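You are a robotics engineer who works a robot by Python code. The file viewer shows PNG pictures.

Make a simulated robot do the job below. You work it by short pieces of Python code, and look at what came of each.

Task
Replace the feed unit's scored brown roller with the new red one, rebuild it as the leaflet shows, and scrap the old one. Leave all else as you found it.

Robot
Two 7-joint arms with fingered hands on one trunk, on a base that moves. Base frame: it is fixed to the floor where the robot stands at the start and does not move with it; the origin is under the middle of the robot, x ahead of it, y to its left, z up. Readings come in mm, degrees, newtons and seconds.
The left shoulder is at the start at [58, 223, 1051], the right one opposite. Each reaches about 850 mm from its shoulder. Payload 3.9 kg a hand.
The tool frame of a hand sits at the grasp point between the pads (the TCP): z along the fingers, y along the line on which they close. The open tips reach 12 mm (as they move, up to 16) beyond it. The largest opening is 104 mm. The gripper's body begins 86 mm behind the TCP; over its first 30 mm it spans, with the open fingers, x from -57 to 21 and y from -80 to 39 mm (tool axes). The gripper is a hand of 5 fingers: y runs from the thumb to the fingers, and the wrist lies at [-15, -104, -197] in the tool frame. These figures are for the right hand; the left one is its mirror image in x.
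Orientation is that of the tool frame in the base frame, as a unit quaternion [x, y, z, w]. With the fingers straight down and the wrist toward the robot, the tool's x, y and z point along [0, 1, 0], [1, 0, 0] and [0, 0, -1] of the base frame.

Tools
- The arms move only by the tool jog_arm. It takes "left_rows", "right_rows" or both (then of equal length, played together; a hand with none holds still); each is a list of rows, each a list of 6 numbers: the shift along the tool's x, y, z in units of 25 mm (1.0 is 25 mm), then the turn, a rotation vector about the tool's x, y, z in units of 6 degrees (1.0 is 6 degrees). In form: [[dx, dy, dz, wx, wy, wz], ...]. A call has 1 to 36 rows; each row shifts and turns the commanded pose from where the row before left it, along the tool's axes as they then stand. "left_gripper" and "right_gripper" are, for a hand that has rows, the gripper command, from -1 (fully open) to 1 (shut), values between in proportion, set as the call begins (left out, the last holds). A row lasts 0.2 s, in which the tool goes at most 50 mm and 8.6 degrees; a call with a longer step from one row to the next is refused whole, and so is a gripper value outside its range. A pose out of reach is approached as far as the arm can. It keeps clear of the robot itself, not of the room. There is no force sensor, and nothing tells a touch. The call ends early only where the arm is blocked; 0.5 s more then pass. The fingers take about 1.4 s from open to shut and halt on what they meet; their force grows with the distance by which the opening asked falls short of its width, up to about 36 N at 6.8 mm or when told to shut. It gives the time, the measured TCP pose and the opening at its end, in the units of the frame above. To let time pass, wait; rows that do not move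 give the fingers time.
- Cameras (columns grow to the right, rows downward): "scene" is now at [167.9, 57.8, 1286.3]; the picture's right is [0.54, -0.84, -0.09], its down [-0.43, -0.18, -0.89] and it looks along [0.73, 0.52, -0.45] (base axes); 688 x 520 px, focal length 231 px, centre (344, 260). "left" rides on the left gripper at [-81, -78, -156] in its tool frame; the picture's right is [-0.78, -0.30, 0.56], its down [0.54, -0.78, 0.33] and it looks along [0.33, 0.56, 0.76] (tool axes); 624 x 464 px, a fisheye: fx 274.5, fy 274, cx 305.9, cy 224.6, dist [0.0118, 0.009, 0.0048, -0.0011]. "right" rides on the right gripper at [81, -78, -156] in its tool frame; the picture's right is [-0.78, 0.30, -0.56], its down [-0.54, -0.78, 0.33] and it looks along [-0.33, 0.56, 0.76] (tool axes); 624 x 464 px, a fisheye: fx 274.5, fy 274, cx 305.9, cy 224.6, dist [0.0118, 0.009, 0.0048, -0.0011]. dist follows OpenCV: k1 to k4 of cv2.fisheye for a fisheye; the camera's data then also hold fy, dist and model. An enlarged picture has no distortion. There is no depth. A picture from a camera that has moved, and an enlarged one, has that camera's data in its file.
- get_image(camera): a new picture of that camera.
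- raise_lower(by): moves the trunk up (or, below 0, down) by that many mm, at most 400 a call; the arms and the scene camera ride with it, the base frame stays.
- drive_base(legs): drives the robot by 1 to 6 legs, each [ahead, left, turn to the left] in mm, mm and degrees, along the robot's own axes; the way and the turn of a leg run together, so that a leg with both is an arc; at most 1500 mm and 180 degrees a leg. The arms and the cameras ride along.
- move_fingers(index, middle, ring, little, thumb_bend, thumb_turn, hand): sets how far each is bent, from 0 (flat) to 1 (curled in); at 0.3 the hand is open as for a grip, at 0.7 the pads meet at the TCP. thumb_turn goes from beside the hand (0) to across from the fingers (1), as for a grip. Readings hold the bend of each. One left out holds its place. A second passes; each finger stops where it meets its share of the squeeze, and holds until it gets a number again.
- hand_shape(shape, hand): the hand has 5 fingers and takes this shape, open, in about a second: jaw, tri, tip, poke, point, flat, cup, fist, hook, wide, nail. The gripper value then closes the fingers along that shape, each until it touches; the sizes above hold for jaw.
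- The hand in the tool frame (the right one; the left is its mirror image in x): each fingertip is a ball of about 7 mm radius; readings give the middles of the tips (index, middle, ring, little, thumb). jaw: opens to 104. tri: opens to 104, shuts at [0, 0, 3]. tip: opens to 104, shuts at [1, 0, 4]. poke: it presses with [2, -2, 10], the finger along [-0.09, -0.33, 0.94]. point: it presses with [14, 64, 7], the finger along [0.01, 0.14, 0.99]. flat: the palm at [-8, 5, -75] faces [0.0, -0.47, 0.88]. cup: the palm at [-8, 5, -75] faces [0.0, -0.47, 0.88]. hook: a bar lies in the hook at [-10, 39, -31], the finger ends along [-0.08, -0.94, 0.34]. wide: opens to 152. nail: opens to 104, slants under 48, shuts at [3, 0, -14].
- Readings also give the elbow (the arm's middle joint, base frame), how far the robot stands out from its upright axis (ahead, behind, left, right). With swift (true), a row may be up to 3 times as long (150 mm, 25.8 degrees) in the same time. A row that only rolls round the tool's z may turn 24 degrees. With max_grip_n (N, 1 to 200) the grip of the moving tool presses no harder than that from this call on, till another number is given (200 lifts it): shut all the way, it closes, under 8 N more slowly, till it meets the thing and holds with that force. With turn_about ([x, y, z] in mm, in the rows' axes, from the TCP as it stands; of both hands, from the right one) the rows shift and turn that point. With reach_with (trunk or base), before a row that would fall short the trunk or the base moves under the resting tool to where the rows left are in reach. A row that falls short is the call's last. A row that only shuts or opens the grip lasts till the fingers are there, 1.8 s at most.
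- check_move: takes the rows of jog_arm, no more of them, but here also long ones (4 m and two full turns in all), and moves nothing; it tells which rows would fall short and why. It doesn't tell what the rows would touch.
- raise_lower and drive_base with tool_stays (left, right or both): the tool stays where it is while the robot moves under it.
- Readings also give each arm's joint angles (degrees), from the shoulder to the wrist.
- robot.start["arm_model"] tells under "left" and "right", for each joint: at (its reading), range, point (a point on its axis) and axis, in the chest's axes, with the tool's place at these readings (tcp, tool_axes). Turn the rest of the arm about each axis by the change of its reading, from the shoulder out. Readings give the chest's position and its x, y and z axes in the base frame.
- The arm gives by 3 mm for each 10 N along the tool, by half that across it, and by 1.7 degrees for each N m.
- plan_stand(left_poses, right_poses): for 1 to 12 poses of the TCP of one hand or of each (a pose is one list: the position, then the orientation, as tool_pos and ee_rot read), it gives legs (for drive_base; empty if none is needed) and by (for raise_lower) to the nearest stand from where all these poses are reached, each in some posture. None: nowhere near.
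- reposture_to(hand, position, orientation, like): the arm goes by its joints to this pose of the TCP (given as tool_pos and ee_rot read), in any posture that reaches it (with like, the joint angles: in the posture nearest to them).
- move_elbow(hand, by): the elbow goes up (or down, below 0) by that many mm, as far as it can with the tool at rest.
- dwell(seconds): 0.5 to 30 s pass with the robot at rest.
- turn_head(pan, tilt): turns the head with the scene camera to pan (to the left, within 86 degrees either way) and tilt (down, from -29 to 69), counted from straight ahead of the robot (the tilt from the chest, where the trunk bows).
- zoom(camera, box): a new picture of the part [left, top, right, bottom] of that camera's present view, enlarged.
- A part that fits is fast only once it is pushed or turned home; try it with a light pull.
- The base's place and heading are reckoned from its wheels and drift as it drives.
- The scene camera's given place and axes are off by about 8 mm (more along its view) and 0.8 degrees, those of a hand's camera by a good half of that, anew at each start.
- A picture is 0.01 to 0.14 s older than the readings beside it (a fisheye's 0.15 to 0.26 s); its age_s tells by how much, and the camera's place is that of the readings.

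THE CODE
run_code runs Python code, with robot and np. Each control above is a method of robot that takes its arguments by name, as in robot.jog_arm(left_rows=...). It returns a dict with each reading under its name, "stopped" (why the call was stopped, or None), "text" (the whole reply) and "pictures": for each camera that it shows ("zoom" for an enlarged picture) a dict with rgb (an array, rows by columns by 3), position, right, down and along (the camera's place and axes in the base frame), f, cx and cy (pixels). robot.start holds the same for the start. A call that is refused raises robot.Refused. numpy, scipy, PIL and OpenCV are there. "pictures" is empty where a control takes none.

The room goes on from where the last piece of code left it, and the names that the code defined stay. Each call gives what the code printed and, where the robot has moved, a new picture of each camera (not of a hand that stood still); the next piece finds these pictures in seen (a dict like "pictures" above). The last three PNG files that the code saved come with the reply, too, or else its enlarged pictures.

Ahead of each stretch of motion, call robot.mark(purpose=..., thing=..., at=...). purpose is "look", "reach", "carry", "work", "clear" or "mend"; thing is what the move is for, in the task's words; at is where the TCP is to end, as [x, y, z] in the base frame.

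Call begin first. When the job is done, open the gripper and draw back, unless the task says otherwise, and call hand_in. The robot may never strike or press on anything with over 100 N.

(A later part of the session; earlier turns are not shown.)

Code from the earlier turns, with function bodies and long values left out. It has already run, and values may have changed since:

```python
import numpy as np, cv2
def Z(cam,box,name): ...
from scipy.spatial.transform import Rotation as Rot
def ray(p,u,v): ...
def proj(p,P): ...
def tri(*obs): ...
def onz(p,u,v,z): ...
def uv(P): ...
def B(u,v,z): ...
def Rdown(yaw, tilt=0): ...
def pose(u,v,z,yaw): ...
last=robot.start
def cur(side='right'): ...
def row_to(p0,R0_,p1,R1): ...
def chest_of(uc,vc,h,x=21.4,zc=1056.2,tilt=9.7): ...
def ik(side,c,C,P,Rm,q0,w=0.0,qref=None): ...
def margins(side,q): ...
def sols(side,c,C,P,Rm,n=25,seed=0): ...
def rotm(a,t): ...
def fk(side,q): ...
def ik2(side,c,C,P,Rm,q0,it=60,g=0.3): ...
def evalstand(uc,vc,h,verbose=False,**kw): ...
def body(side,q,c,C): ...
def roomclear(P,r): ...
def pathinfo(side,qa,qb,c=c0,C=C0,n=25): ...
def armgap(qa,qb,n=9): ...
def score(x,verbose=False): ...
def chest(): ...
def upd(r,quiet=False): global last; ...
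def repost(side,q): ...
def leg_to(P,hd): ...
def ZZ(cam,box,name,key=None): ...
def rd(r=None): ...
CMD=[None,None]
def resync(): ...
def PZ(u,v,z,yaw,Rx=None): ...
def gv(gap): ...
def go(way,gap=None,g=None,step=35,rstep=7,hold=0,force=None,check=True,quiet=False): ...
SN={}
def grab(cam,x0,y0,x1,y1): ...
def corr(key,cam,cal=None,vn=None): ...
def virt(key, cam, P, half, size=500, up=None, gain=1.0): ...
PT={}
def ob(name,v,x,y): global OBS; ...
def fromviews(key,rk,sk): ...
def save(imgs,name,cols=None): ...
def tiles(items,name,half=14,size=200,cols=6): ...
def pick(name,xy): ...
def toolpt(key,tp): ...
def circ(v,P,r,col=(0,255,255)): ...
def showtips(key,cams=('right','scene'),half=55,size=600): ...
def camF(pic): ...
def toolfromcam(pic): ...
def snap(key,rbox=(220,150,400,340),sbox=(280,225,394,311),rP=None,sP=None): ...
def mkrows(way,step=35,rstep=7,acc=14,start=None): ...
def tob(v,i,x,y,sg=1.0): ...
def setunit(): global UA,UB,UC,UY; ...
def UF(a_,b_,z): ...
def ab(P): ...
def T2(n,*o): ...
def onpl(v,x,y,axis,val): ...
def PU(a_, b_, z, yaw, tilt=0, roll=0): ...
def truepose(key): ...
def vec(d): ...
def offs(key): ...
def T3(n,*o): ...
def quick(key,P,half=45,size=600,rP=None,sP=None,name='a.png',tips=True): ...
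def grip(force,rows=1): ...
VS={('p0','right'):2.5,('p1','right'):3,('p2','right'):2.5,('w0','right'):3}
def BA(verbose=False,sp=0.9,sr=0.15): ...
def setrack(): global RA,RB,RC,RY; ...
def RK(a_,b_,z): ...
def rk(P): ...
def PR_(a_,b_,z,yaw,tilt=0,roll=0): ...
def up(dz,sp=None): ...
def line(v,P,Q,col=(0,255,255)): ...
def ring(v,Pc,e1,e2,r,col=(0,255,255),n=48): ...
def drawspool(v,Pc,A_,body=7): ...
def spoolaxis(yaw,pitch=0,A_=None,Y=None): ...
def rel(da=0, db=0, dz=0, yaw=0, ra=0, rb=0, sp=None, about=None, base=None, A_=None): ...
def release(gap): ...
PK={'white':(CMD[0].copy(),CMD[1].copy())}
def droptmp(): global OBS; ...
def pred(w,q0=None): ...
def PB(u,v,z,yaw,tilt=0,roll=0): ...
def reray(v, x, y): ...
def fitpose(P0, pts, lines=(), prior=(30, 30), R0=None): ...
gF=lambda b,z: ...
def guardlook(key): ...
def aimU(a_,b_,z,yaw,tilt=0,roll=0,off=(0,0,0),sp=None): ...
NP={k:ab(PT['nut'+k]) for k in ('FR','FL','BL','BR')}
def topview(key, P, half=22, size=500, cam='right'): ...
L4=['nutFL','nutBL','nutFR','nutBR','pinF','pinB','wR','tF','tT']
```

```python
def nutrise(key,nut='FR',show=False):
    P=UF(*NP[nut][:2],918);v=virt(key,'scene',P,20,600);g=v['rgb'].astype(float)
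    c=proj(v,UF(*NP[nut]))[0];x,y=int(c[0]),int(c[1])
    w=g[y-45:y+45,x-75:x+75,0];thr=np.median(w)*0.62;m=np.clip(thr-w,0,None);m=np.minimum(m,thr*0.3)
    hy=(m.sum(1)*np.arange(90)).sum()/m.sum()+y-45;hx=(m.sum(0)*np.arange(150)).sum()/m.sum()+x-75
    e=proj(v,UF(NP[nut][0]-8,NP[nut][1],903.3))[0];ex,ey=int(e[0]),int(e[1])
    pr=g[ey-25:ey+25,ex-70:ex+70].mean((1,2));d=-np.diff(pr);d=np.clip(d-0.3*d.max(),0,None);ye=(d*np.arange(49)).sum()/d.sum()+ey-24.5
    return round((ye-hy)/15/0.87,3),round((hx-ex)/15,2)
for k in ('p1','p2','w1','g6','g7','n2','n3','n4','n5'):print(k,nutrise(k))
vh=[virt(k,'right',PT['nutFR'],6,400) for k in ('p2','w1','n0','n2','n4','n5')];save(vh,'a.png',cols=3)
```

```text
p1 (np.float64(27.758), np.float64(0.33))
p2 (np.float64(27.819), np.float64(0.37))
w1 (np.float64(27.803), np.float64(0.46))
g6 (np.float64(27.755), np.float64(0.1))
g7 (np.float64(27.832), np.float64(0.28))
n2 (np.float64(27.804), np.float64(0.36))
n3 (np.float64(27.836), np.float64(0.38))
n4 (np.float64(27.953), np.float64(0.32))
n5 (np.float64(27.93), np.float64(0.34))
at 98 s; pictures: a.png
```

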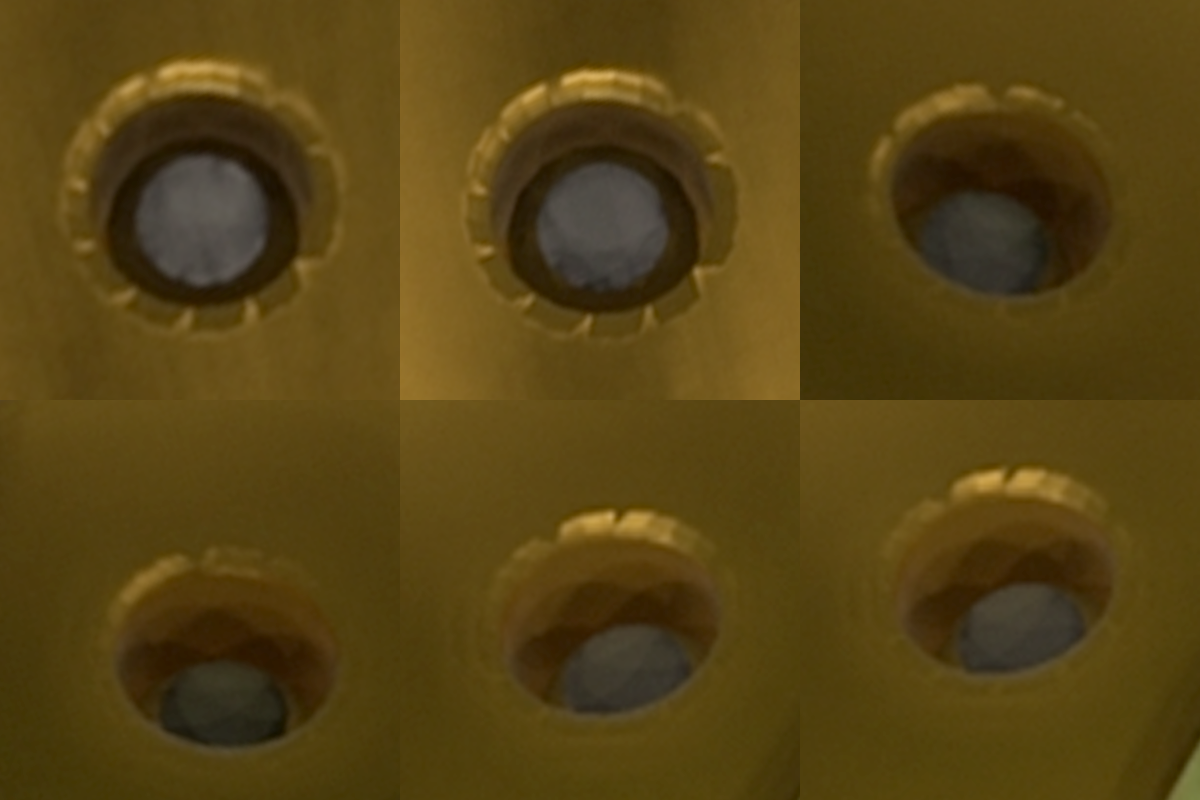

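```python
snap('n5',rbox=None,sbox=(280,225,394,311),rP=[PT[n] for n in L4+['rBR','rBL']],sP=[PT['nutFR']])
tiles([(n,'n5','right') for n in ['nutFL','nutBL','nutFR','nutBR','wR','rBR','rBL','redB']]+[(n,'n2','right') for n in ['nutFL','nutBL','nutFR','pinF','pinB','wR','tF','tT']],'b.png',cols=8,size=150,half=9)
for yw in (-30,-60,-90,130):
    w=PU(-38,-144.7,926,yw);print(yw,robot.check_move(right_rows=mkrows([w],rstep=8)[0])['text'].split('right fingertips')[0]);pred(w)
```

```text
n5 rest pose [1005.9   75.1  927.9] minus aim [-1.14, 0.33, -2.8] [-0.04, 0.41, -0.16]
-30 every row is in reach

pred q [  65.   81.  -39.   96.   48. -107.   82.] elbow [ 757. -125. 1031.] 0.0
-60 every row is in reach

pred q [  99.   74.  -77.   84.   53. -115.  108.] elbow [ 779.  -82. 1057.] 21.9
-90 right hand would fall short: row 7, 8, 9, 10, 11, 12, 13, 14, 15, 16, 17, 18, 19, 20, 21, 22 (row 7: joint 6 at its end (1 is at the shoulder); short by 0.0 mm and 6.0 degrees; another posture of the arm reaches the last pose; with reach_with the robot looks for a place from which the rows are in reach)

pred q [ 133.   64. -128.   70.   82. -115. -172.] elbow [ 781.  -47. 1130.] 179.8
130 every row is in reach

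pred q [  98.   67.  -62.   32.  104. -115. -102.] elbow [ 792.  -43. 1060.] 4.8
at 98 s; pictures: scene, b.png
```

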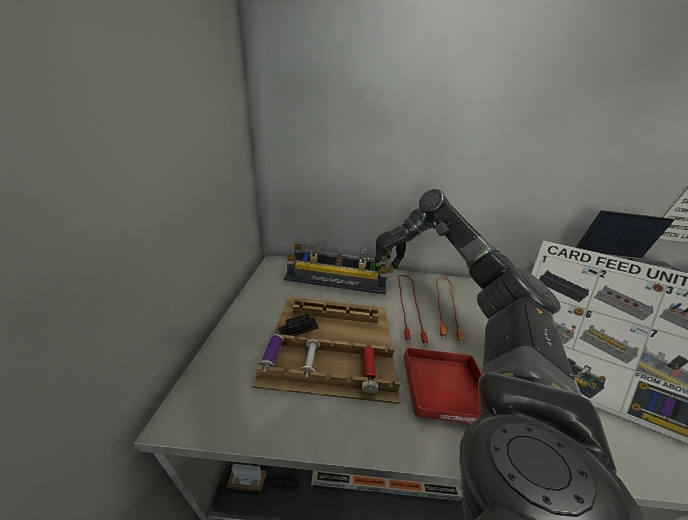

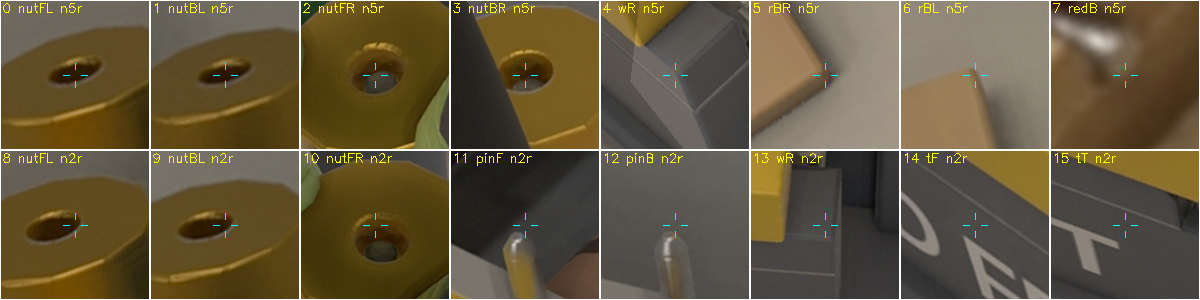

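```python
pick('b.png',[(75,71),(223,71),(377,69),(526,70),(824,75),(975,69),(54,226),(205,226),(382,238),(517,236),(669,234),(962,240),(1118,243)])
VS[('n2','right')]=1.5
BA()
for k in ('n0','n2','n5'):
    offs(k);p,Rm=truepose(k);print('  nut top in tool',Rm.T@(PT['nutFR']-p))
```

```text
cost 67.7 right [2.29, 2.08, -3.83, 0.29, -0.21, 0.03] scene [-3.09, -1.42, -7.31, 0.03, -0.43, 0.75] worst [('railFL', 'w2', 'r', 0.48), ('rBR', 'p2', 'r', 0.46), ('railFL', 'p1', 'r', 0.42)]
unit centre [1054.4  217.1    0. ] yaw -2.77
n0 true [ -37.5 -144.2  943.8] true-aim [0.86, -0.23, -0.15] rot [0.18, 0.1, -0.17]
  nut top in tool [-0.6 -0.4 16.8]
n2 true [ -39.5 -142.7  925.8] true-aim [-0.56, 1.73, -0.48] rot [-0.06, 0.22, -0.32]
  nut top in tool [-2.4 -0.3 -1.2]
n5 true [ -41.9 -144.2  927.3] true-aim [-1.49, 0.29, -3.45] rot [-0.04, 0.36, -0.19]
  nut top in tool [-3.8 -1.2  0.3]
at 98 s; pictures: none, as the robot has not moved
```

```python
def play(rows,**kw):
    r=upd(robot.jog_arm(right_rows=[[float(x) for x in w] for w in rows],**kw))
    for w in rows:
        CMD[0]=CMD[0]+CMD[1]@(np.array(w[:3])*25);CMD[1]=CMD[1]@Rot.from_rotvec(np.radians(np.array(w[3:])*6)).as_matrix()
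    if r['stopped']:print(r['text'])
    return r
def spinrows(deg,mx=15):
    n=int(np.ceil(abs(deg)/mx+0.9));w=np.ones(n);w[0]=.6;w[-1]=.5;w*=deg/w.sum()
    return [[0,0,0,0,0,-x/6] for x in w]
def shiftrow(P):return [list(CMD[1].T@(P-CMD[0])/25)+[0,0,0]]
def yawnow():return np.degrees(np.arctan2(CMD[1][:,1]@UB,CMD[1][:,1]@UA))
def err():p,Rm=cur();return vec(p-CMD[0]).round(1)
def stroke(nut,y0,y1,z,off=(0.8,0.3),pre=1.3,force=10,gap=38,mx=12):
    Pc=UF(NP[nut][0]-off[0],NP[nut][1]-off[1],z)
    play(shiftrow(Pc+[0,0,0.8])+[[0]*6]+spinrows(y0-yawnow(),18),right_gripper=gv(gap))
    play(shiftrow(Pc));play([[0]*6],right_gripper=1,max_grip_n=force);e0=err()
    play(shiftrow(Pc+[0,0,pre])+spinrows(y1-y0,mx)+[[0]*6])
    print('t',last['t'],'err at grip',e0,'after',err(),'gap',last['right_finger_gap'],'tips',last['right_fingertips'][0],last['right_fingertips'][4])
def nutlook(key,nut):
    snap(key,rbox=None,sbox=None,rP=[PT['nut'+nut]],sP=[UF(*NP[nut][:2],915)])
    print(nutrise(key,nut));save([virt(key,'scene',UF(*NP[nut][:2],920),22,450),topview(key,PT['nut'+nut],size=450),virt(key,'right',PT['nut'+nut],30,450)],'a.png')
play(shiftrow(CMD[0]+[0,0,-4]))
stroke('FR',-20,95,925.7)
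nutlook('n6','FR')
```

```text
t 106.7 err at grip [ 0.4 -1.  -0.5] after [ 0.2  0.8 -1.7] gap 16.6 tips [-0.1, 15.8, 4.3] [1.0, -16.0, 2.8]
n6 rest pose [1008.6   73.6  925.2] minus aim [-0.06, -0.57, -1.78] [0.31, 0.24, 0.01]
(np.float64(28.264), np.float64(0.39))
at 107 s; pictures: scene, right, a.png
```

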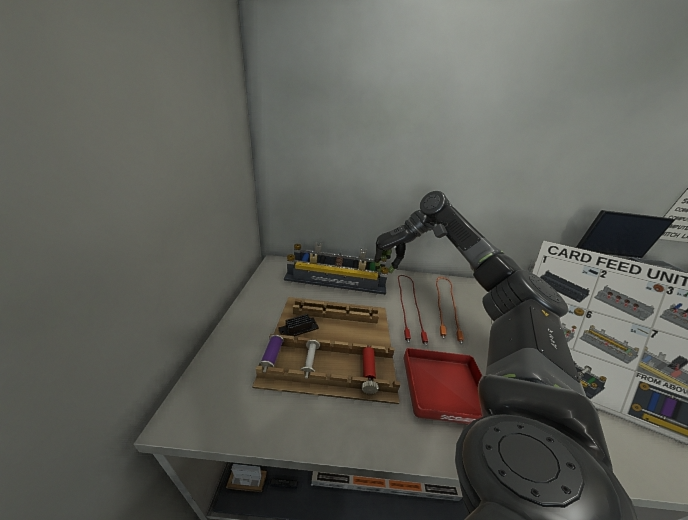

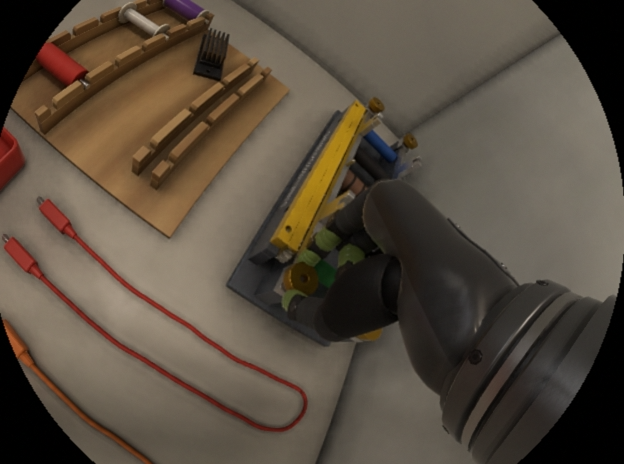

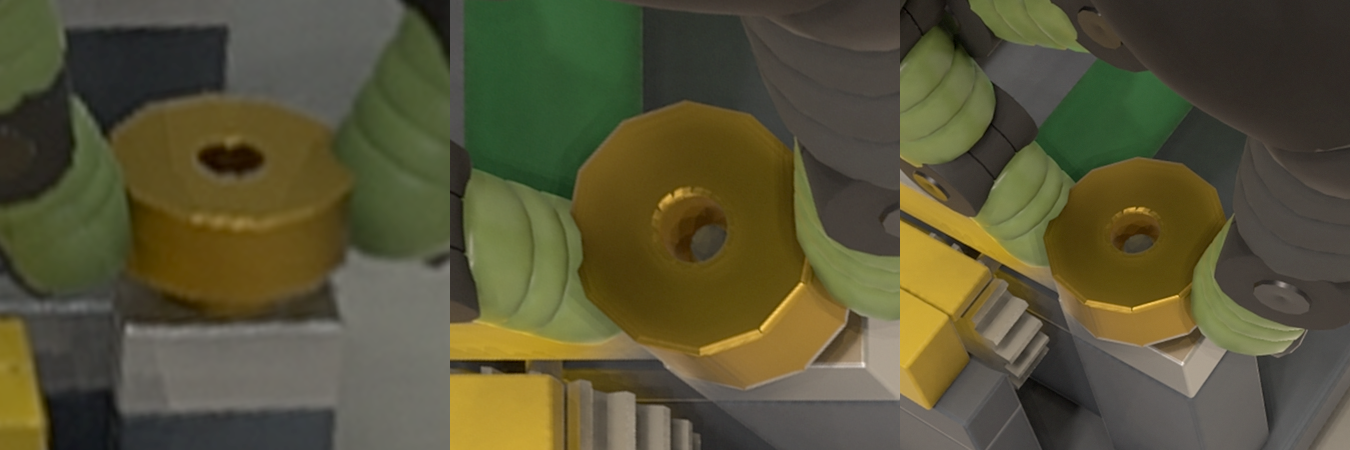

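```python
def stroke(nut,y0,y1,z,off=(0.8,0.3),pre=1.5,force=10,gap=37,mx=14,verbose=True):
    Pc=UF(NP[nut][0]-off[0],NP[nut][1]-off[1],z)
    play(shiftrow(Pc)+spinrows(y0-yawnow(),20),right_gripper=gv(gap))
    play([[0]*6],right_gripper=1,max_grip_n=force);e0=err()
    play(shiftrow(Pc+[0,0,pre])+spinrows(y1-y0,mx))
    if verbose:print('t',last['t'],'err at grip',e0,'after',err(),'gap',last['right_finger_gap'],'tips',last['right_fingertips'][0],last['right_fingertips'][4])
def risenow(nut,key='tmp'):
    snap(key,rbox=None,sbox=None,rP=[],sP=[UF(*NP[nut][:2],915)]);return nutrise(key,nut)[0]
def stroke2(nut,y0,y1,z,**kw):
    # open fully before swinging back
    Pc=UF(NP[nut][0]-kw.get('off',(0.8,0.3))[0],NP[nut][1]-kw.get('off',(0.8,0.3))[1],z);stroke(nut,y0,y1,z,**kw)
def stroke(nut,y0,y1,z,off=(0.8,0.3),pre=1.5,force=10,gap=37,mx=14,verbose=True):
    Pc=UF(NP[nut][0]-off[0],NP[nut][1]-off[1],z)
    play(shiftrow(Pc)+[[0]*6]+spinrows(y0-yawnow(),20),right_gripper=gv(gap))
    play([[0]*6],right_gripper=1,max_grip_n=force);e0=err()
    play(shiftrow(Pc+[0,0,pre])+spinrows(y1-y0,mx))
    if verbose:print('t',last['t'],'err at grip',e0,'after',err(),'gap',last['right_finger_gap'],'tips',last['right_fingertips'][0],last['right_fingertips'][4])
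h=28.26
for k in range(3):
    stroke('FR',-22,96,925.9+(h-27.79));h2=risenow('FR');print('rise',round(h2-27.79,2))
    if h2-h>0.75:h=h2;break
    h=h2
nutlook('n7','FR')
```

```text
t 114.9 err at grip [ 2.  -0.8 -0.4] after [ 0.8  1.3 -2. ] gap 16.0 tips [0.2, 15.3, 4.4] [-0.2, -18.4, 3.0]
tmp rest pose [1009.7   75.7  925.8] minus aim [1.09, 1.57, -2.08] [0.02, 0.03, 0.34]
rise 0.81
t 122.3 err at grip [ 1.1 -0.1 -1.2] after [ 0.9 -1.9 -1.6] gap 20.6 tips [0.4, 17.5, 2.6] [0.2, -16.1, 3.8]
tmp rest pose [1010.2   72.8  926.5] minus aim [1.58, -1.31, -1.76] [0.09, 0.21, 0.09]
rise 1.12
t 129.2 err at grip [-0.5 -0.5 -0.4] after [ 1.2 -0.5 -1.1] gap 20.3 tips [0.0, 16.3, 2.4] [0.1, -16.4, 3.2]
tmp rest pose [1009.4   73.6  927. ] minus aim [0.79, -0.54, -1.52] [0.5, 0.02, -0.08]
rise 1.4
n7 rest pose [1009.4   73.6  927. ] minus aim [0.79, -0.54, -1.52] [0.5, 0.02, -0.08]
(np.float64(29.19), np.float64(0.25))
at 129 s; pictures: scene, right, a.png
```

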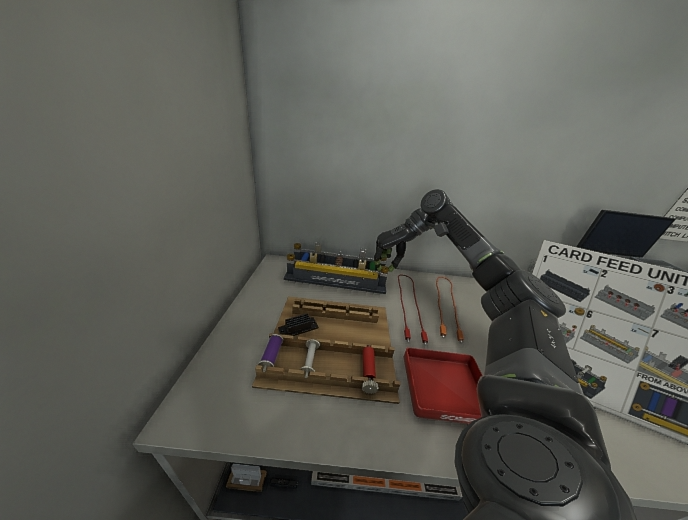

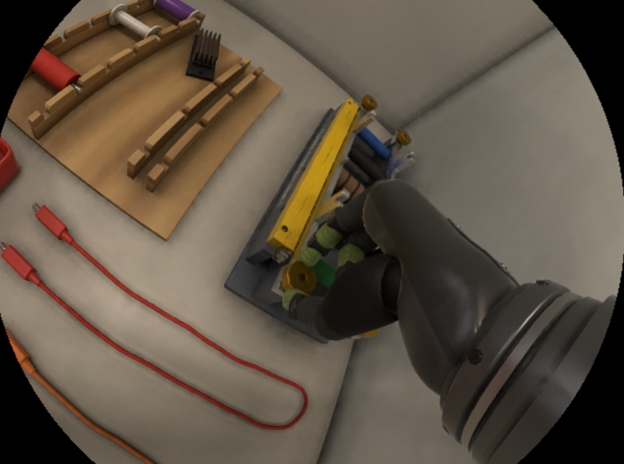

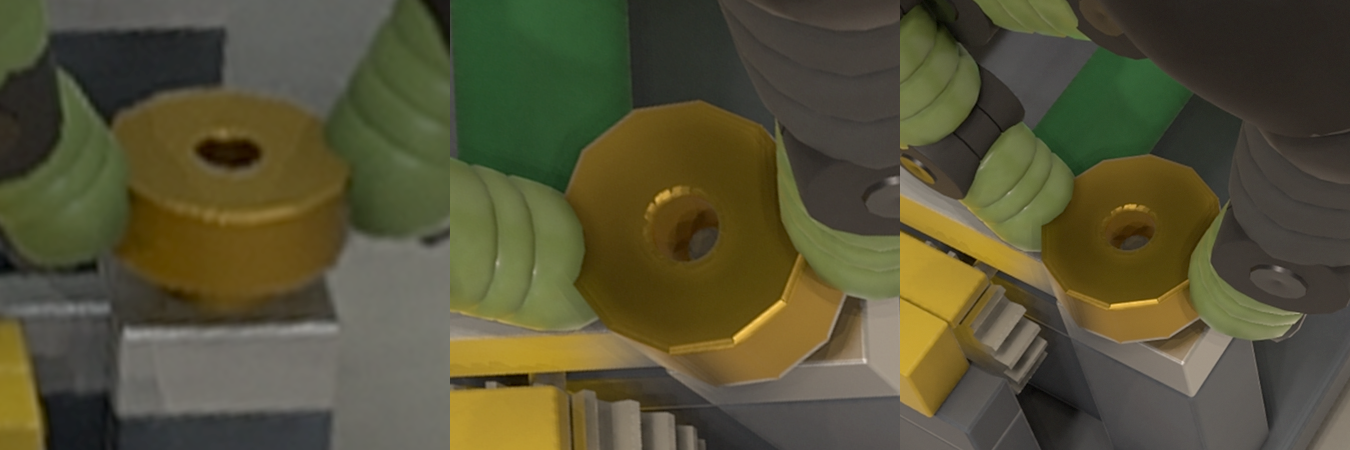

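```python
for k in range(5):
    stroke('FR',-22,96,925.9+(h-27.79));h2=risenow('FR');print('rise',round(h2-27.79,2))
    if abs(h2-h-0.32)>0.25:h=h2;break
    h=h2
nutlook('n8','FR')
```

```text
t 135.9 err at grip [ 0.5  0.3 -1.1] after [-0.3 -2.2 -1. ] gap 20.3 tips [0.0, 16.2, 3.5] [-0.7, -16.1, 2.5]
tmp rest pose [1009.8   72.9  928.8] minus aim [1.17, -1.19, 0.05] [0.19, 0.02, 0.25]
rise 1.71
t 143.1 err at grip [-0.8 -1.  -1.8] after [ 1.  -0.8 -1.4] gap 19.8 tips [1.5, 16.4, 2.8] [-0.5, -16.4, 3.3]
tmp rest pose [1009.7   73.9  926.4] minus aim [1.07, -0.23, -2.69] [0.35, 0.29, 0.15]
rise 2.05
t 149.7 err at grip [-0.8 -0.7 -1.8] after [ 0.8  0.  -1.2] gap 21.1 tips [-0.6, 15.8, 2.8] [0.6, -17.1, 2.4]
tmp rest pose [1008.4   74.1  927.5] minus aim [-0.2, -0.04, -1.93] [0.48, -0.24, 0.17]
rise 2.3
t 156.9 err at grip [ 1.1 -0.9 -0.6] after [ 1.8  0.5 -1.5] gap 17.5 tips [0.5, 16.3, 4.4] [0.5, -17.1, 3.2]
tmp rest pose [1009.    74.4  929.5] minus aim [0.34, 0.29, -0.17] [0.2, 0.27, 0.08]
rise 2.56
t 163.8 err at grip [-0.4  0.4 -0.1] after [ 0.3 -0.7 -0.2] gap 17.8 tips [0.7, 16.4, 4.4] [0.3, -17.2, 3.2]
tmp rest pose [1008.2   72.6  929.5] minus aim [-0.47, -1.5, -0.42] [0.04, 0.32, 0.19]
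rise 3.25
n8 rest pose [1008.2   72.6  929.5] minus aim [-0.47, -1.5, -0.42] [0.04, 0.32, 0.19]
(np.float64(31.031), np.float64(0.84))
at 164 s; pictures: scene, a.png
```

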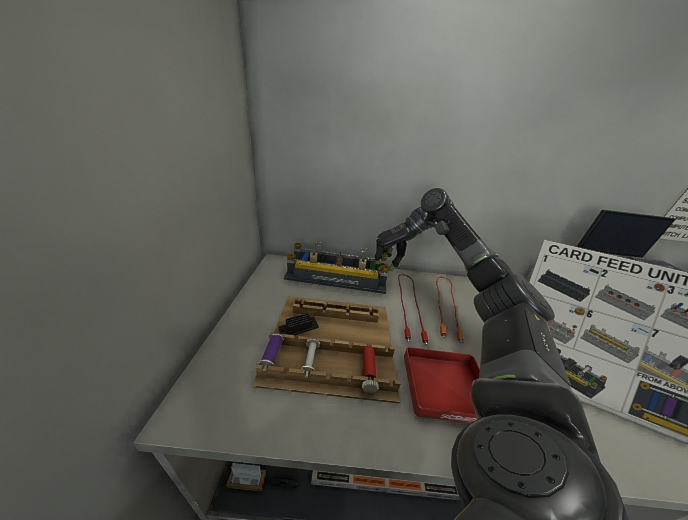

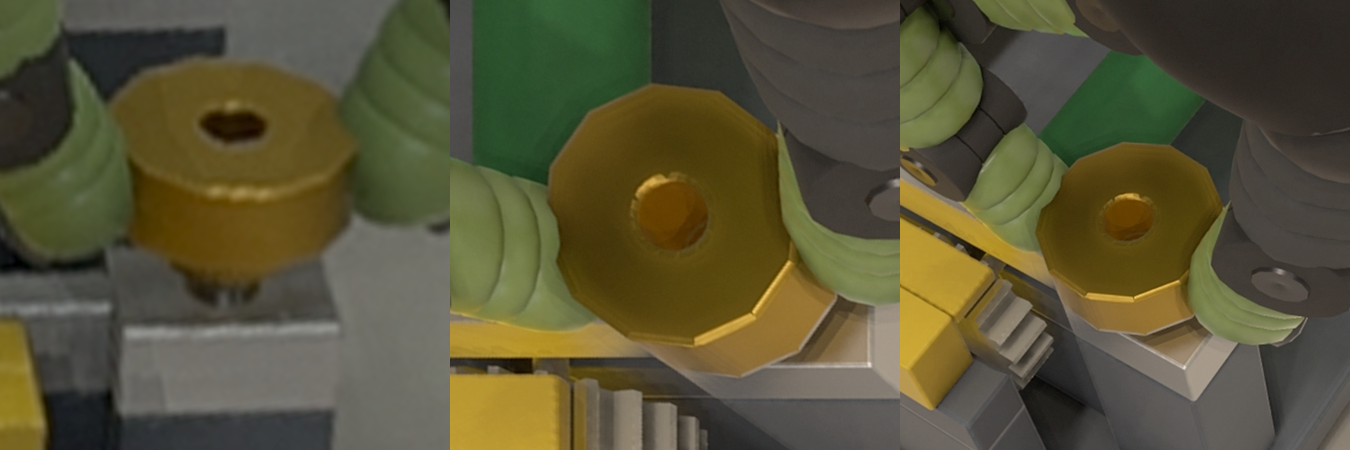

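```python
robot.mark(purpose='carry',thing='front right nut',at=list(RK(68,-105,869)))
pred(PR_(68,-105,869,90))
r=go([up(13,6),up(26,20),PR_(200,-115,945,92),PR_(68,-105,905,90),PR_(68,-105,876,90)+(18,),PR_(68,-105,868.6,90)+(4,)],hold=2)
vs=quick('n9',RK(68,-105,866),half=35,sP=[UF(-38,-145,915)])
save([virt('n9','scene',UF(-38,-144.7,915),22,500)],'b.png')
```

```text
pred q [ 73. 117. -70. 125. 122. -50. -43.] elbow [ 625. -244. 1117.] 0.0
t 167.4 uvz [784.  100.2 869.3] gap 17.8 q [ 58. 121. -63. 124. 131. -44. -51.] elbow [ 624. -227. 1161.]
 bend [0.62, 1.0, 1.0, 1.0, 0.63, 1.0] tips [[0.7, 16.4, 4.4], [-8.1, -2.8, -58.6], [-25.1, -4.0, -66.4], [-37.9, -5.1, -71.3], [0.3, -17.2, 3.2]]
 err uvz [-0.61, -2.66, 0.7] rot(u,v,z) [0.02, 0.11, 0.51]
n9 rest pose [783.4 100.5 868.4] minus aim [-1.18, -2.35, -0.21] [-0.02, 0.34, 0.2]
at 167 s; pictures: scene, right, a.png, b.png
```

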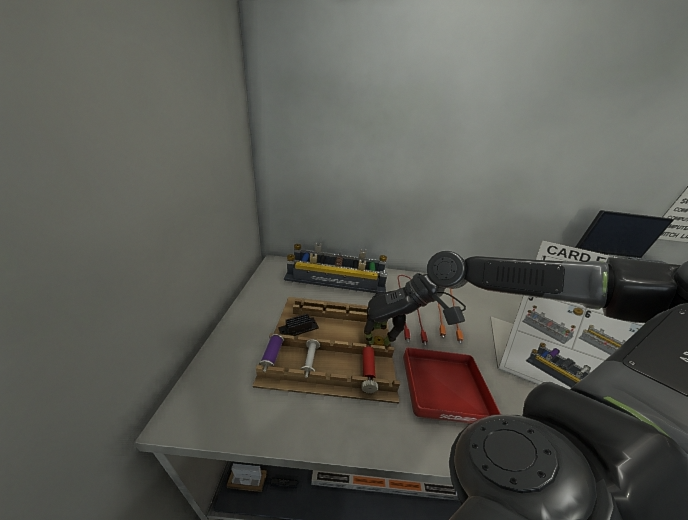

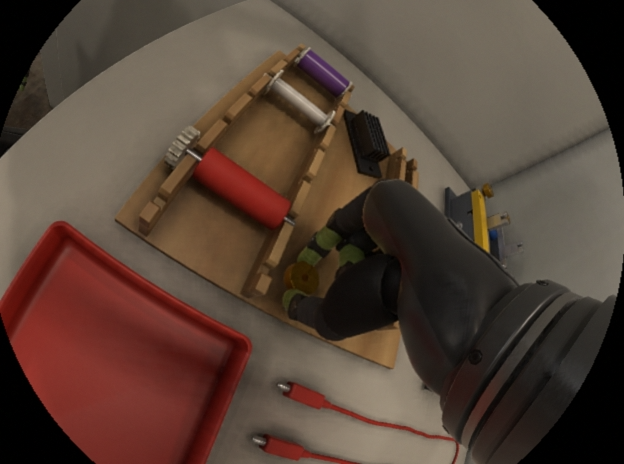

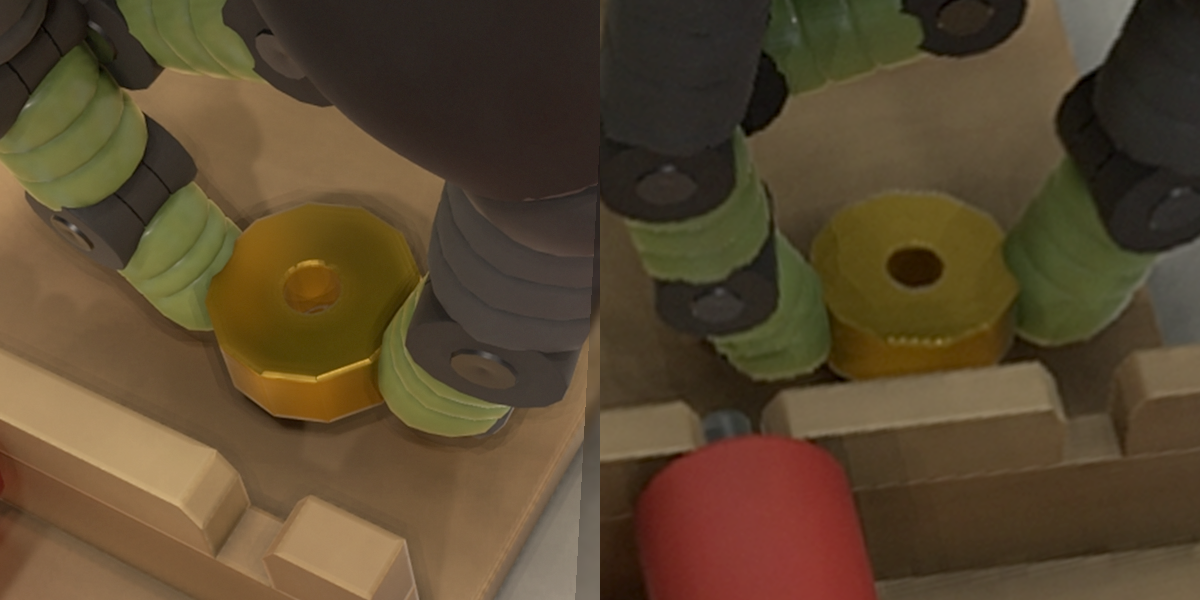

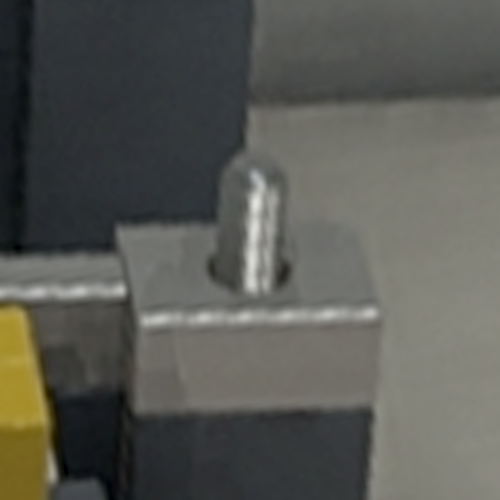

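```python
PK['FR']=(CMD[0].copy(),CMD[1].copy())
robot.mark(purpose='clear',thing='front right nut',at=list(CMD[0]+[0,0,40]))
play([[0]*6]*3,right_gripper=gv(37))
r=go([up(22,20),up(50)],quiet=True)
robot.mark(purpose='reach',thing='front left nut',at=list(UF(-80,145,927)))
def fingerpose(a_,b_,z,yaw=0,tilt=0,tip=(-0.3,58.5,2.4),off=(0,0,0)):
    Rm=PU(0,0,0,yaw,tilt)[1];return (UF(a_-off[0],b_-off[1],z-off[2])-Rm@np.array(tip),Rm)
w=fingerpose(-38+24,144.7,941,15,0);pred(w)
r=go([PZ(880,240,965,45),w],g=-1,hold=2)
L5=['nutFL','nutBL','pinF','pinB','wL','id0','id1','tF','rBL']
snap('m0',rbox=None,sbox=(280,215,394,301),rP=[PT[n] for n in L5]+[UF(-14,145,941)],sP=[])
vs=[virt('m0',c,UF(-22,145,938),40,650) for c in ('right','scene')]
for v in vs:circ(v,toolpt('m0',SN['m0']['tips'][0]),6.5)
save(vs,'a.png');tiles([(n,'m0','right') for n in L5],'b.png',cols=9,size=150,half=9)
```

```text
pred q [-39. 137.  36.  80.  88. -58.  70.] elbow [ 763.   46. 1203.] 0.0
t 175.0 uvz [988.6 350.8 940.8] gap 92.2 q [-34. 142.  25.  81.  95. -51.  70.] elbow [ 750.   63. 1232.]
 bend [0.3, 0.93, 0.95, 0.96, 0.34, 0.97] tips [[-0.2, 59.5, 2.7], [-8.8, -4.6, -47.7], [-25.8, -6.8, -55.2], [-37.0, -7.6, -61.4], [-0.4, -59.9, 1.5]]
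 err uvz [-1.59, 0.62, -2.6] rot(u,v,z) [0.1, 0.24, 0.54]
m0 rest pose [988.6 351.3 941.1] minus aim [-1.54, 1.11, -2.33] [0.09, 0.27, 0.41]
at 182 s; pictures: scene, right, a.png, b.png
```

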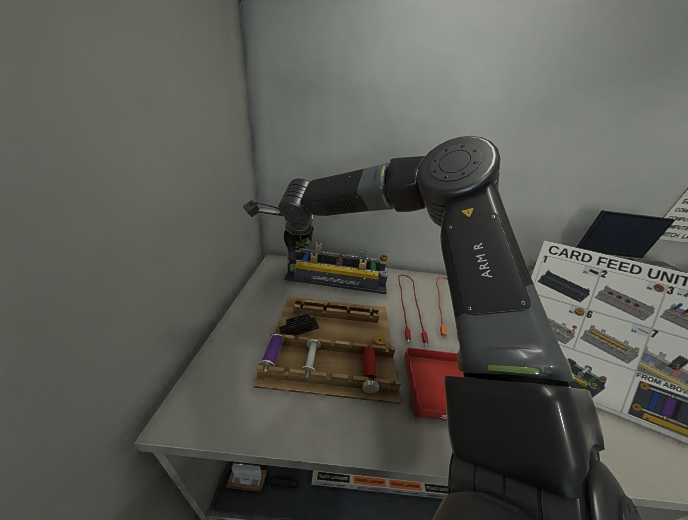

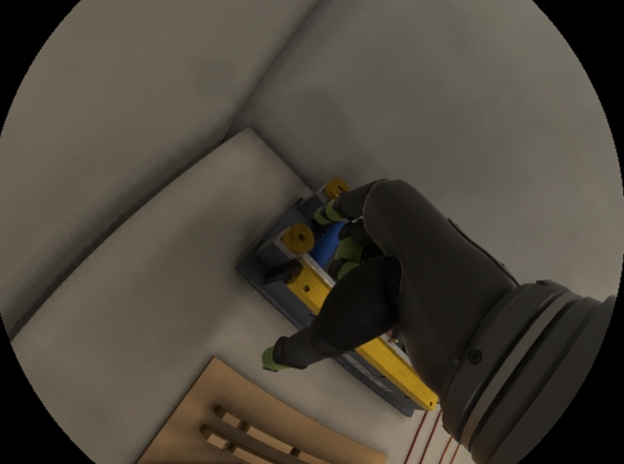

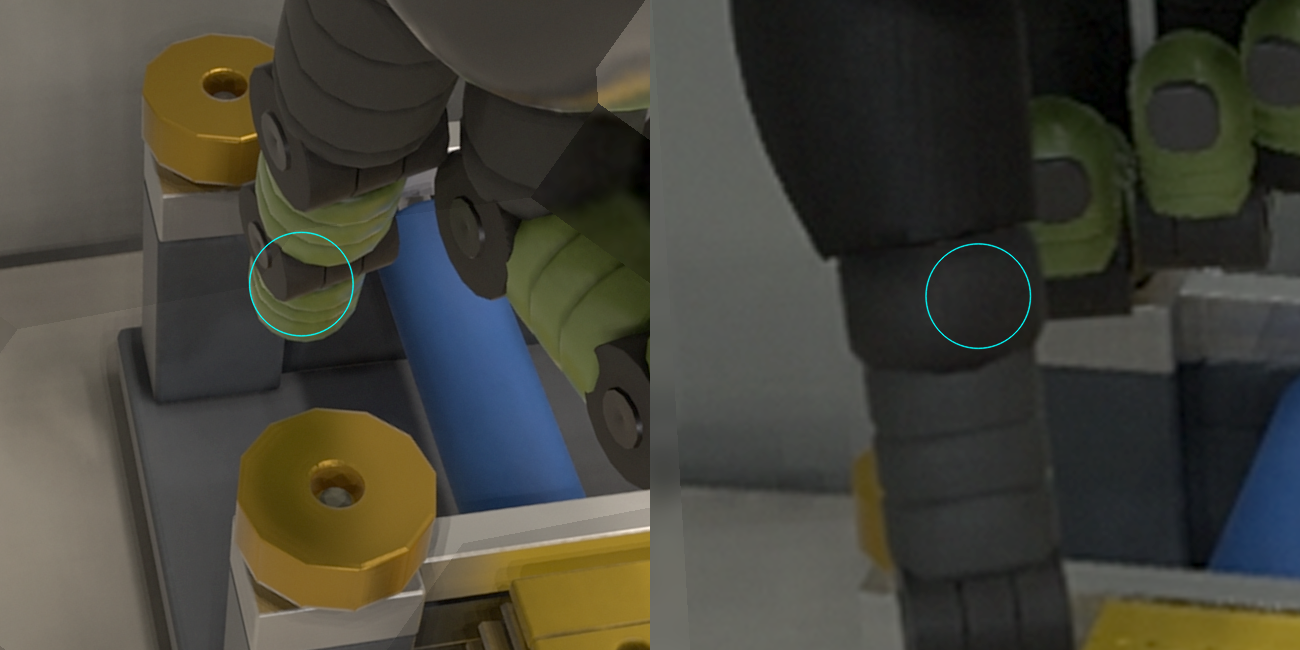

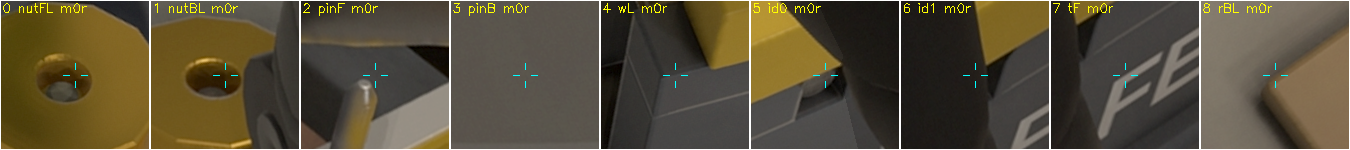

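```python
pick('b.png',[(63,79),(213,79),(366,85),(662,78),(1113,89),(1265,88)])
BA();d,_=offs('m0');p,Rm=truepose('m0')
def ontool(v,x,y,axis,val,key):
    p,Rm=truepose(key);o,dd=reray(v,x,y);o=Rm.T@(o-p);dd=Rm.T@dd;return o+dd*(val-o[axis])/dd[axis]
print('DIP',ontool(vs[0],258,243,0,8.5,'m0'),'PIP',ontool(vs[0],274,141,0,10,'m0'),'tip',ontool(vs[0],305,288,0,0,'m0'))
print(ab(toolpt('m0',SN['m0']['tips'][0])))
def orbit(nut,phi0,turns,rho,z0,z1,yaw,off,n_per=14,tilt=0,tip=(-0.3,59.3,2.7)):
    n=int(round(abs(turns)*n_per));W=[]
    for k in range(1,n+1):
        ph=np.radians(phi0+360*turns*k/n);W.append(fingerpose(NP[nut][0]+rho*np.cos(ph),NP[nut][1]+rho*np.sin(ph),z0+(z1-z0)*k/n,yaw,tilt,tip,off))
    return W
def rowsfrom(W):
    rows=[];pp,Rp=CMD
    for p1,R1 in W:rows.append(row_to(pp,Rp,p1,R1));pp,Rp=p1,R1
    return rows
W=orbit('FL',0,1,16.3,923,924,15,d)
print(robot.check_move(right_rows=[[float(x) for x in w] for w in rowsfrom(W)])['text'].split('right fingertips')[0])
for k in ('p1','p2','g6','g7'):print(k,nutrise(k,'FL'),nutrise(k,'BL'),nutrise(k,'BR'))
```

```text
cost 73.0 right [2.43, 2.05, -3.85, 0.28, -0.25, 0.04] scene [-3.19, -1.42, -7.74, 0.03, -0.43, 0.75] worst [('railFL', 'w2', 'r', 0.48), ('rBR', 'p2', 'r', 0.46), ('railFL', 'p1', 'r', 0.42)]
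unit centre [1054.4  217.2    0. ] yaw -2.77
m0 true [-72.1 129.5 941.3] true-aim [-1.47, -0.26, -2.12] rot [-0.12, 0.19, 0.44]
DIP [  8.5  55.8 -11.3] PIP [ 10.   51.3 -31.2] tip [ 0.  58.1  2. ]
[-14.7 145.1 938.4]
every row is in reach

p1 (np.float64(27.873), np.float64(0.53)) (np.float64(28.175), np.float64(0.48)) (np.float64(28.093), np.float64(0.48))
p2 (np.float64(27.857), np.float64(0.48)) (np.float64(28.033), np.float64(0.5)) (np.float64(28.093), np.float64(0.28))
g6 (np.float64(27.81), np.float64(0.34)) (np.float64(28.05), np.float64(0.36)) (np.float64(28.053), np.float64(0.34))
g7 (np.float64(27.771), np.float64(0.57)) (np.float64(28.164), np.float64(0.45)) (np.float64(28.312), np.float64(-1.57))
at 185 s; pictures: scene
```

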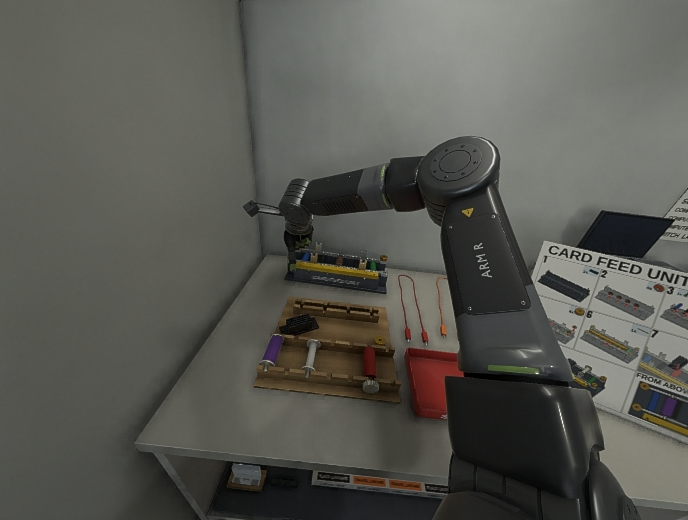

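```python
TIP=(-0.2,58.8,2.4)
def orbitW(nut,phi0,turns,rho,z0,z1,yaw,tilt,off,n_per=14,rin=None,rout=None):
    n=int(round(abs(turns)*n_per));W=[]
    for k in range(1,n+1):
        ph=np.radians(phi0+360*turns*k/n);r_=rho
        if rin and k==1:r_=(rho+rin)/2
        if rout and k==n:r_=rout
        W.append(fingerpose(NP[nut][0]+r_*np.cos(ph),NP[nut][1]+r_*np.sin(ph),z0+(z1-z0)*k/n,yaw,tilt,TIP,off))
    return W
def playW(W,**kw):
    rows=rowsfrom(W)
    for i in range(0,len(rows),36):r=play(rows[i:i+36],**kw)
    return r
oF=(-1.2,-0.2,-1.6)
robot.mark(purpose='work',thing='front left nut',at=list(fingerpose(-22,145,923,35,6)[0]))
r=go([fingerpose(-38+23,144.7,935,35,6,TIP,oF),fingerpose(-38+22,144.7,923,35,6,TIP,oF)+(8,)],hold=1)
snap('m1',rbox=None,sbox=None,rP=[PT[n] for n in L5],sP=[UF(-38,145,915)])
print(nutrise('m1','FL'))
save([virt('m1','scene',UF(-30,144.7,922),28,450),topview('m1',PT['nutFL'],size=450),virt('m1','right',PT['nutFL'],30,450)],'a.png');tiles([(n,'m1','right') for n in L5],'b.png',cols=9,size=150,half=9)
```

```text
t 187.7 uvz [995.7 330.4 933.4] gap 92.2 q [-38. 132.  35.  76. 104. -52.  36.] elbow [ 774.   25. 1192.]
 bend [0.3, 0.93, 0.95, 0.96, 0.34, 0.97] tips [[-0.2, 59.5, 2.7], [-8.8, -4.6, -47.7], [-25.8, -6.8, -55.2], [-37.0, -7.6, -61.4], [-0.4, -59.9, 1.5]]
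 err uvz [-1.56, -1.39, 0.27] rot(u,v,z) [0.24, 0.12, 0.25]
m1 rest pose [995.1 330.6 931.3] minus aim [-2.16, -1.2, -1.88] [0.17, 0.14, -0.12]
(np.float64(27.262), np.float64(0.26))
at 194 s; pictures: scene, right, a.png, b.png
```

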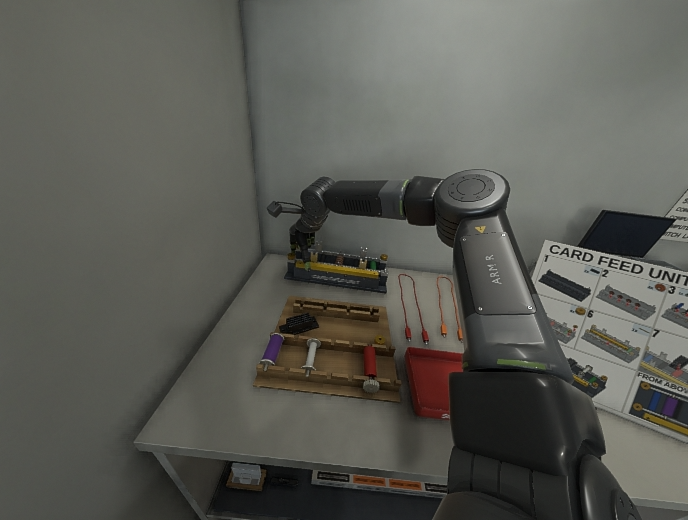

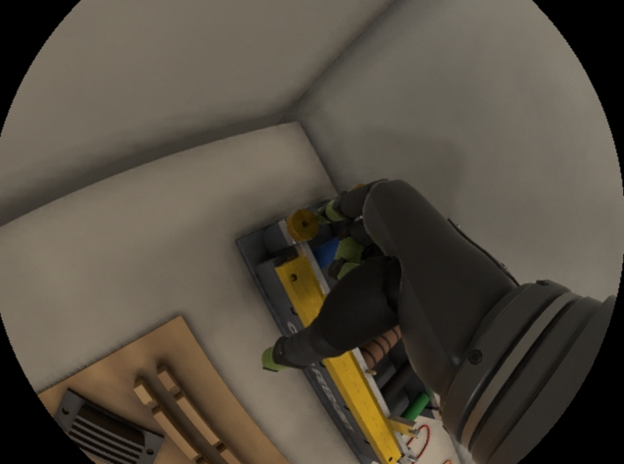

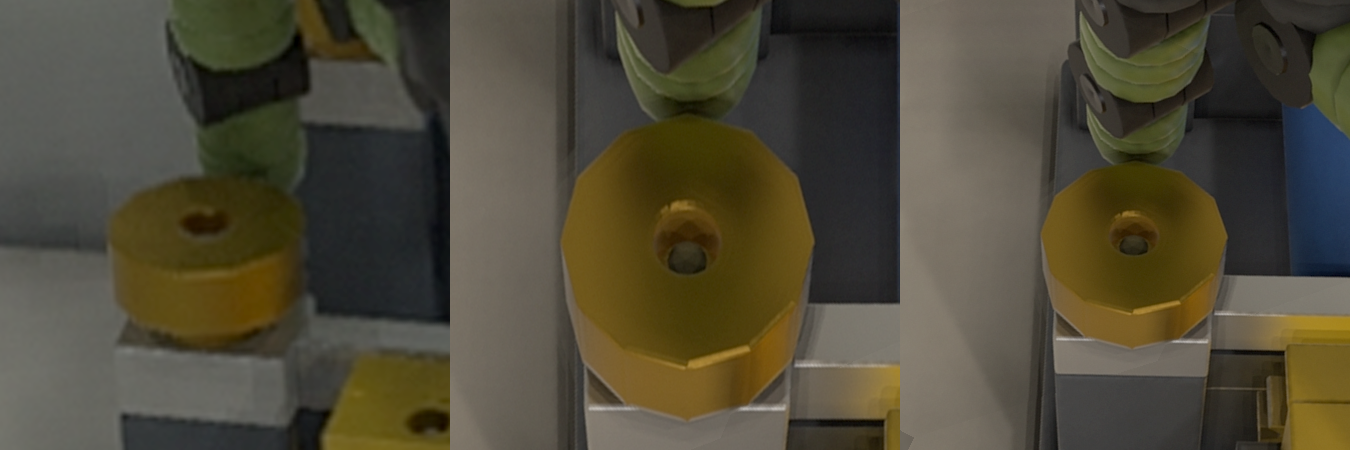

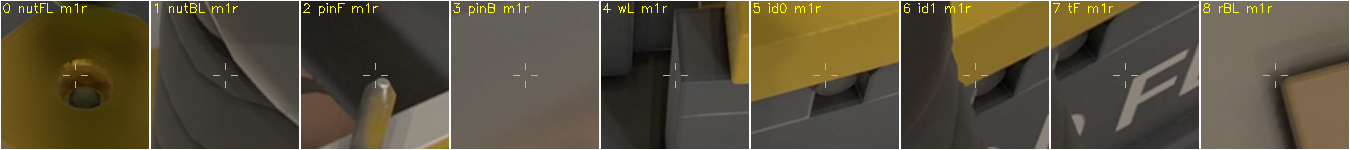

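```python
pick('b.png',[(84,83),(382,83),(672,82),(1141,82),(1283,82)])
BA();d,_=offs('m1');print(ab(toolpt('m1',np.array(TIP))))
i1=robot.get_image(camera='scene')['pictures']['scene'];z1=robot.zoom(camera='scene',box=[350,315,410,360])['pictures']['zoom']
i2=robot.get_image(camera='scene')['pictures']['scene'];z2=robot.zoom(camera='scene',box=[350,315,410,360])['pictures']['zoom']
df=np.abs(cv2.GaussianBlur(i1['rgb'],(0,0),1).astype(int)-cv2.GaussianBlur(i2['rgb'],(0,0),1).astype(int)).sum(2)
save([np.clip(np.stack([df]*3,2)*8,0,255).astype(np.uint8),z1['rgb']],'a.png');print(i1['position'],i2['position'])
```

```text
cost 89.9 right [2.39, 2.1, -3.92, 0.29, -0.25, 0.02] scene [-3.09, -1.39, -7.56, 0.03, -0.44, 0.74] worst [('wL', 'm1', 'r', 0.98), ('tF', 'm1', 'r', 0.59), ('rBR', 'p2', 'r', 0.48)]
unit centre [1054.3  217.2    0. ] yaw -2.75
m1 true [-63.7 111.  931.6] true-aim [-1.27, -0.72, -1.49] rot [0.17, 0.04, -0.02]
[-15.9 144.2 923.2]
[ 310.1  351.4 1281.2] [ 310.1  351.4 1281.2]
at 198 s; pictures: a.png
```

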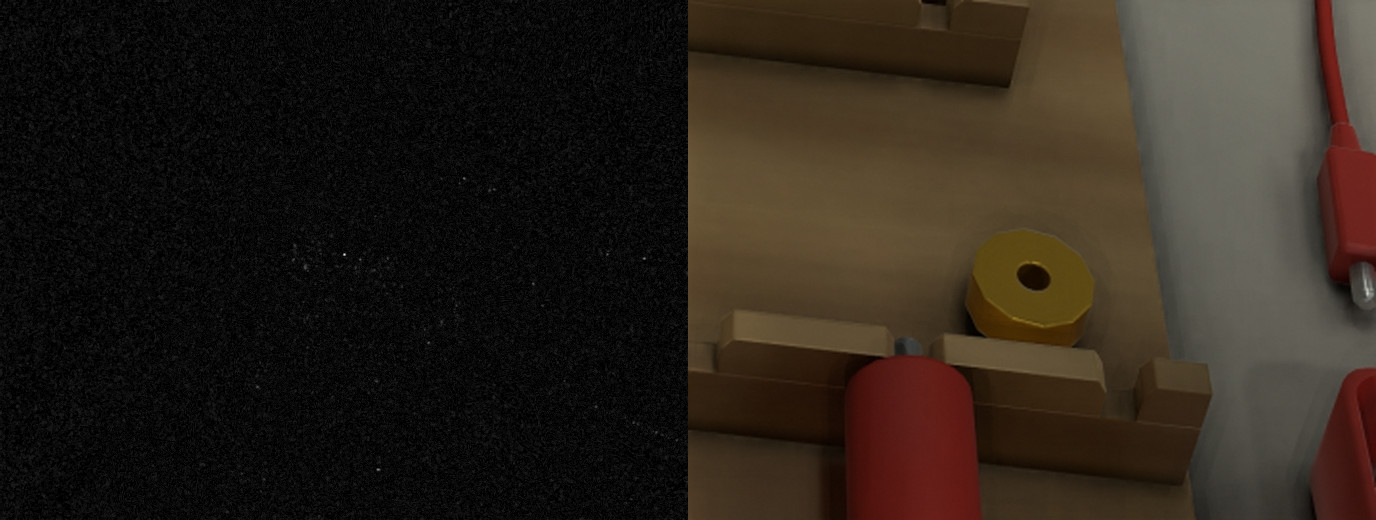

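```python
oF=(-1.2,-0.6,-1.4)
W=[fingerpose(-38+16.6,144.7,923,35,6,TIP,oF)]+orbitW('FL',0,1,16.3,923,924,35,6,oF)
r=playW(W+[W[-1]]);rd();print(err())
def nl(key,nut,ref=None):
    snap(key,rbox=None,sbox=None,rP=[PT['nut'+nut]],sP=[UF(*NP[nut][:2],915)])
    ims=[virt(k,'scene',UF(*NP[nut][:2],919),18,450,gain=1.3) for k in ([ref] if ref else [])+[key]]
    for v in ims:
        for dz in (0,1,2,3):
            c=proj(v,UF(*NP[nut])+[0,0,dz])[0];cv2.line(v['rgb'],(int(c[0])-75,int(c[1])),(int(c[0])-45,int(c[1])),(0,255,255),1)
    save(ims+[topview(key,PT['nut'+nut],size=450)],'a.png')
nl('m2','FL','m1')
```

```text
t 203.2 uvz [990.9 331.4 932. ] gap 97.9 q [-37. 132.  34.  78. 103. -51.  38.] elbow [ 767.   24. 1194.]
 bend [0.29, 0.93, 0.95, 0.96, 0.34, 0.97] tips [[0.6, 59.8, 1.4], [-8.8, -4.6, -47.7], [-25.8, -6.8, -55.2], [-37.0, -7.6, -61.4], [-0.4, -59.9, 1.5]]
[-0.6 -1.  -1.9]
m2 rest pose [989.6 331.3 930.9] minus aim [-1.99, -1.09, -2.98] [0.1, -0.08, -0.35]
at 203 s; pictures: scene, right, a.png
```

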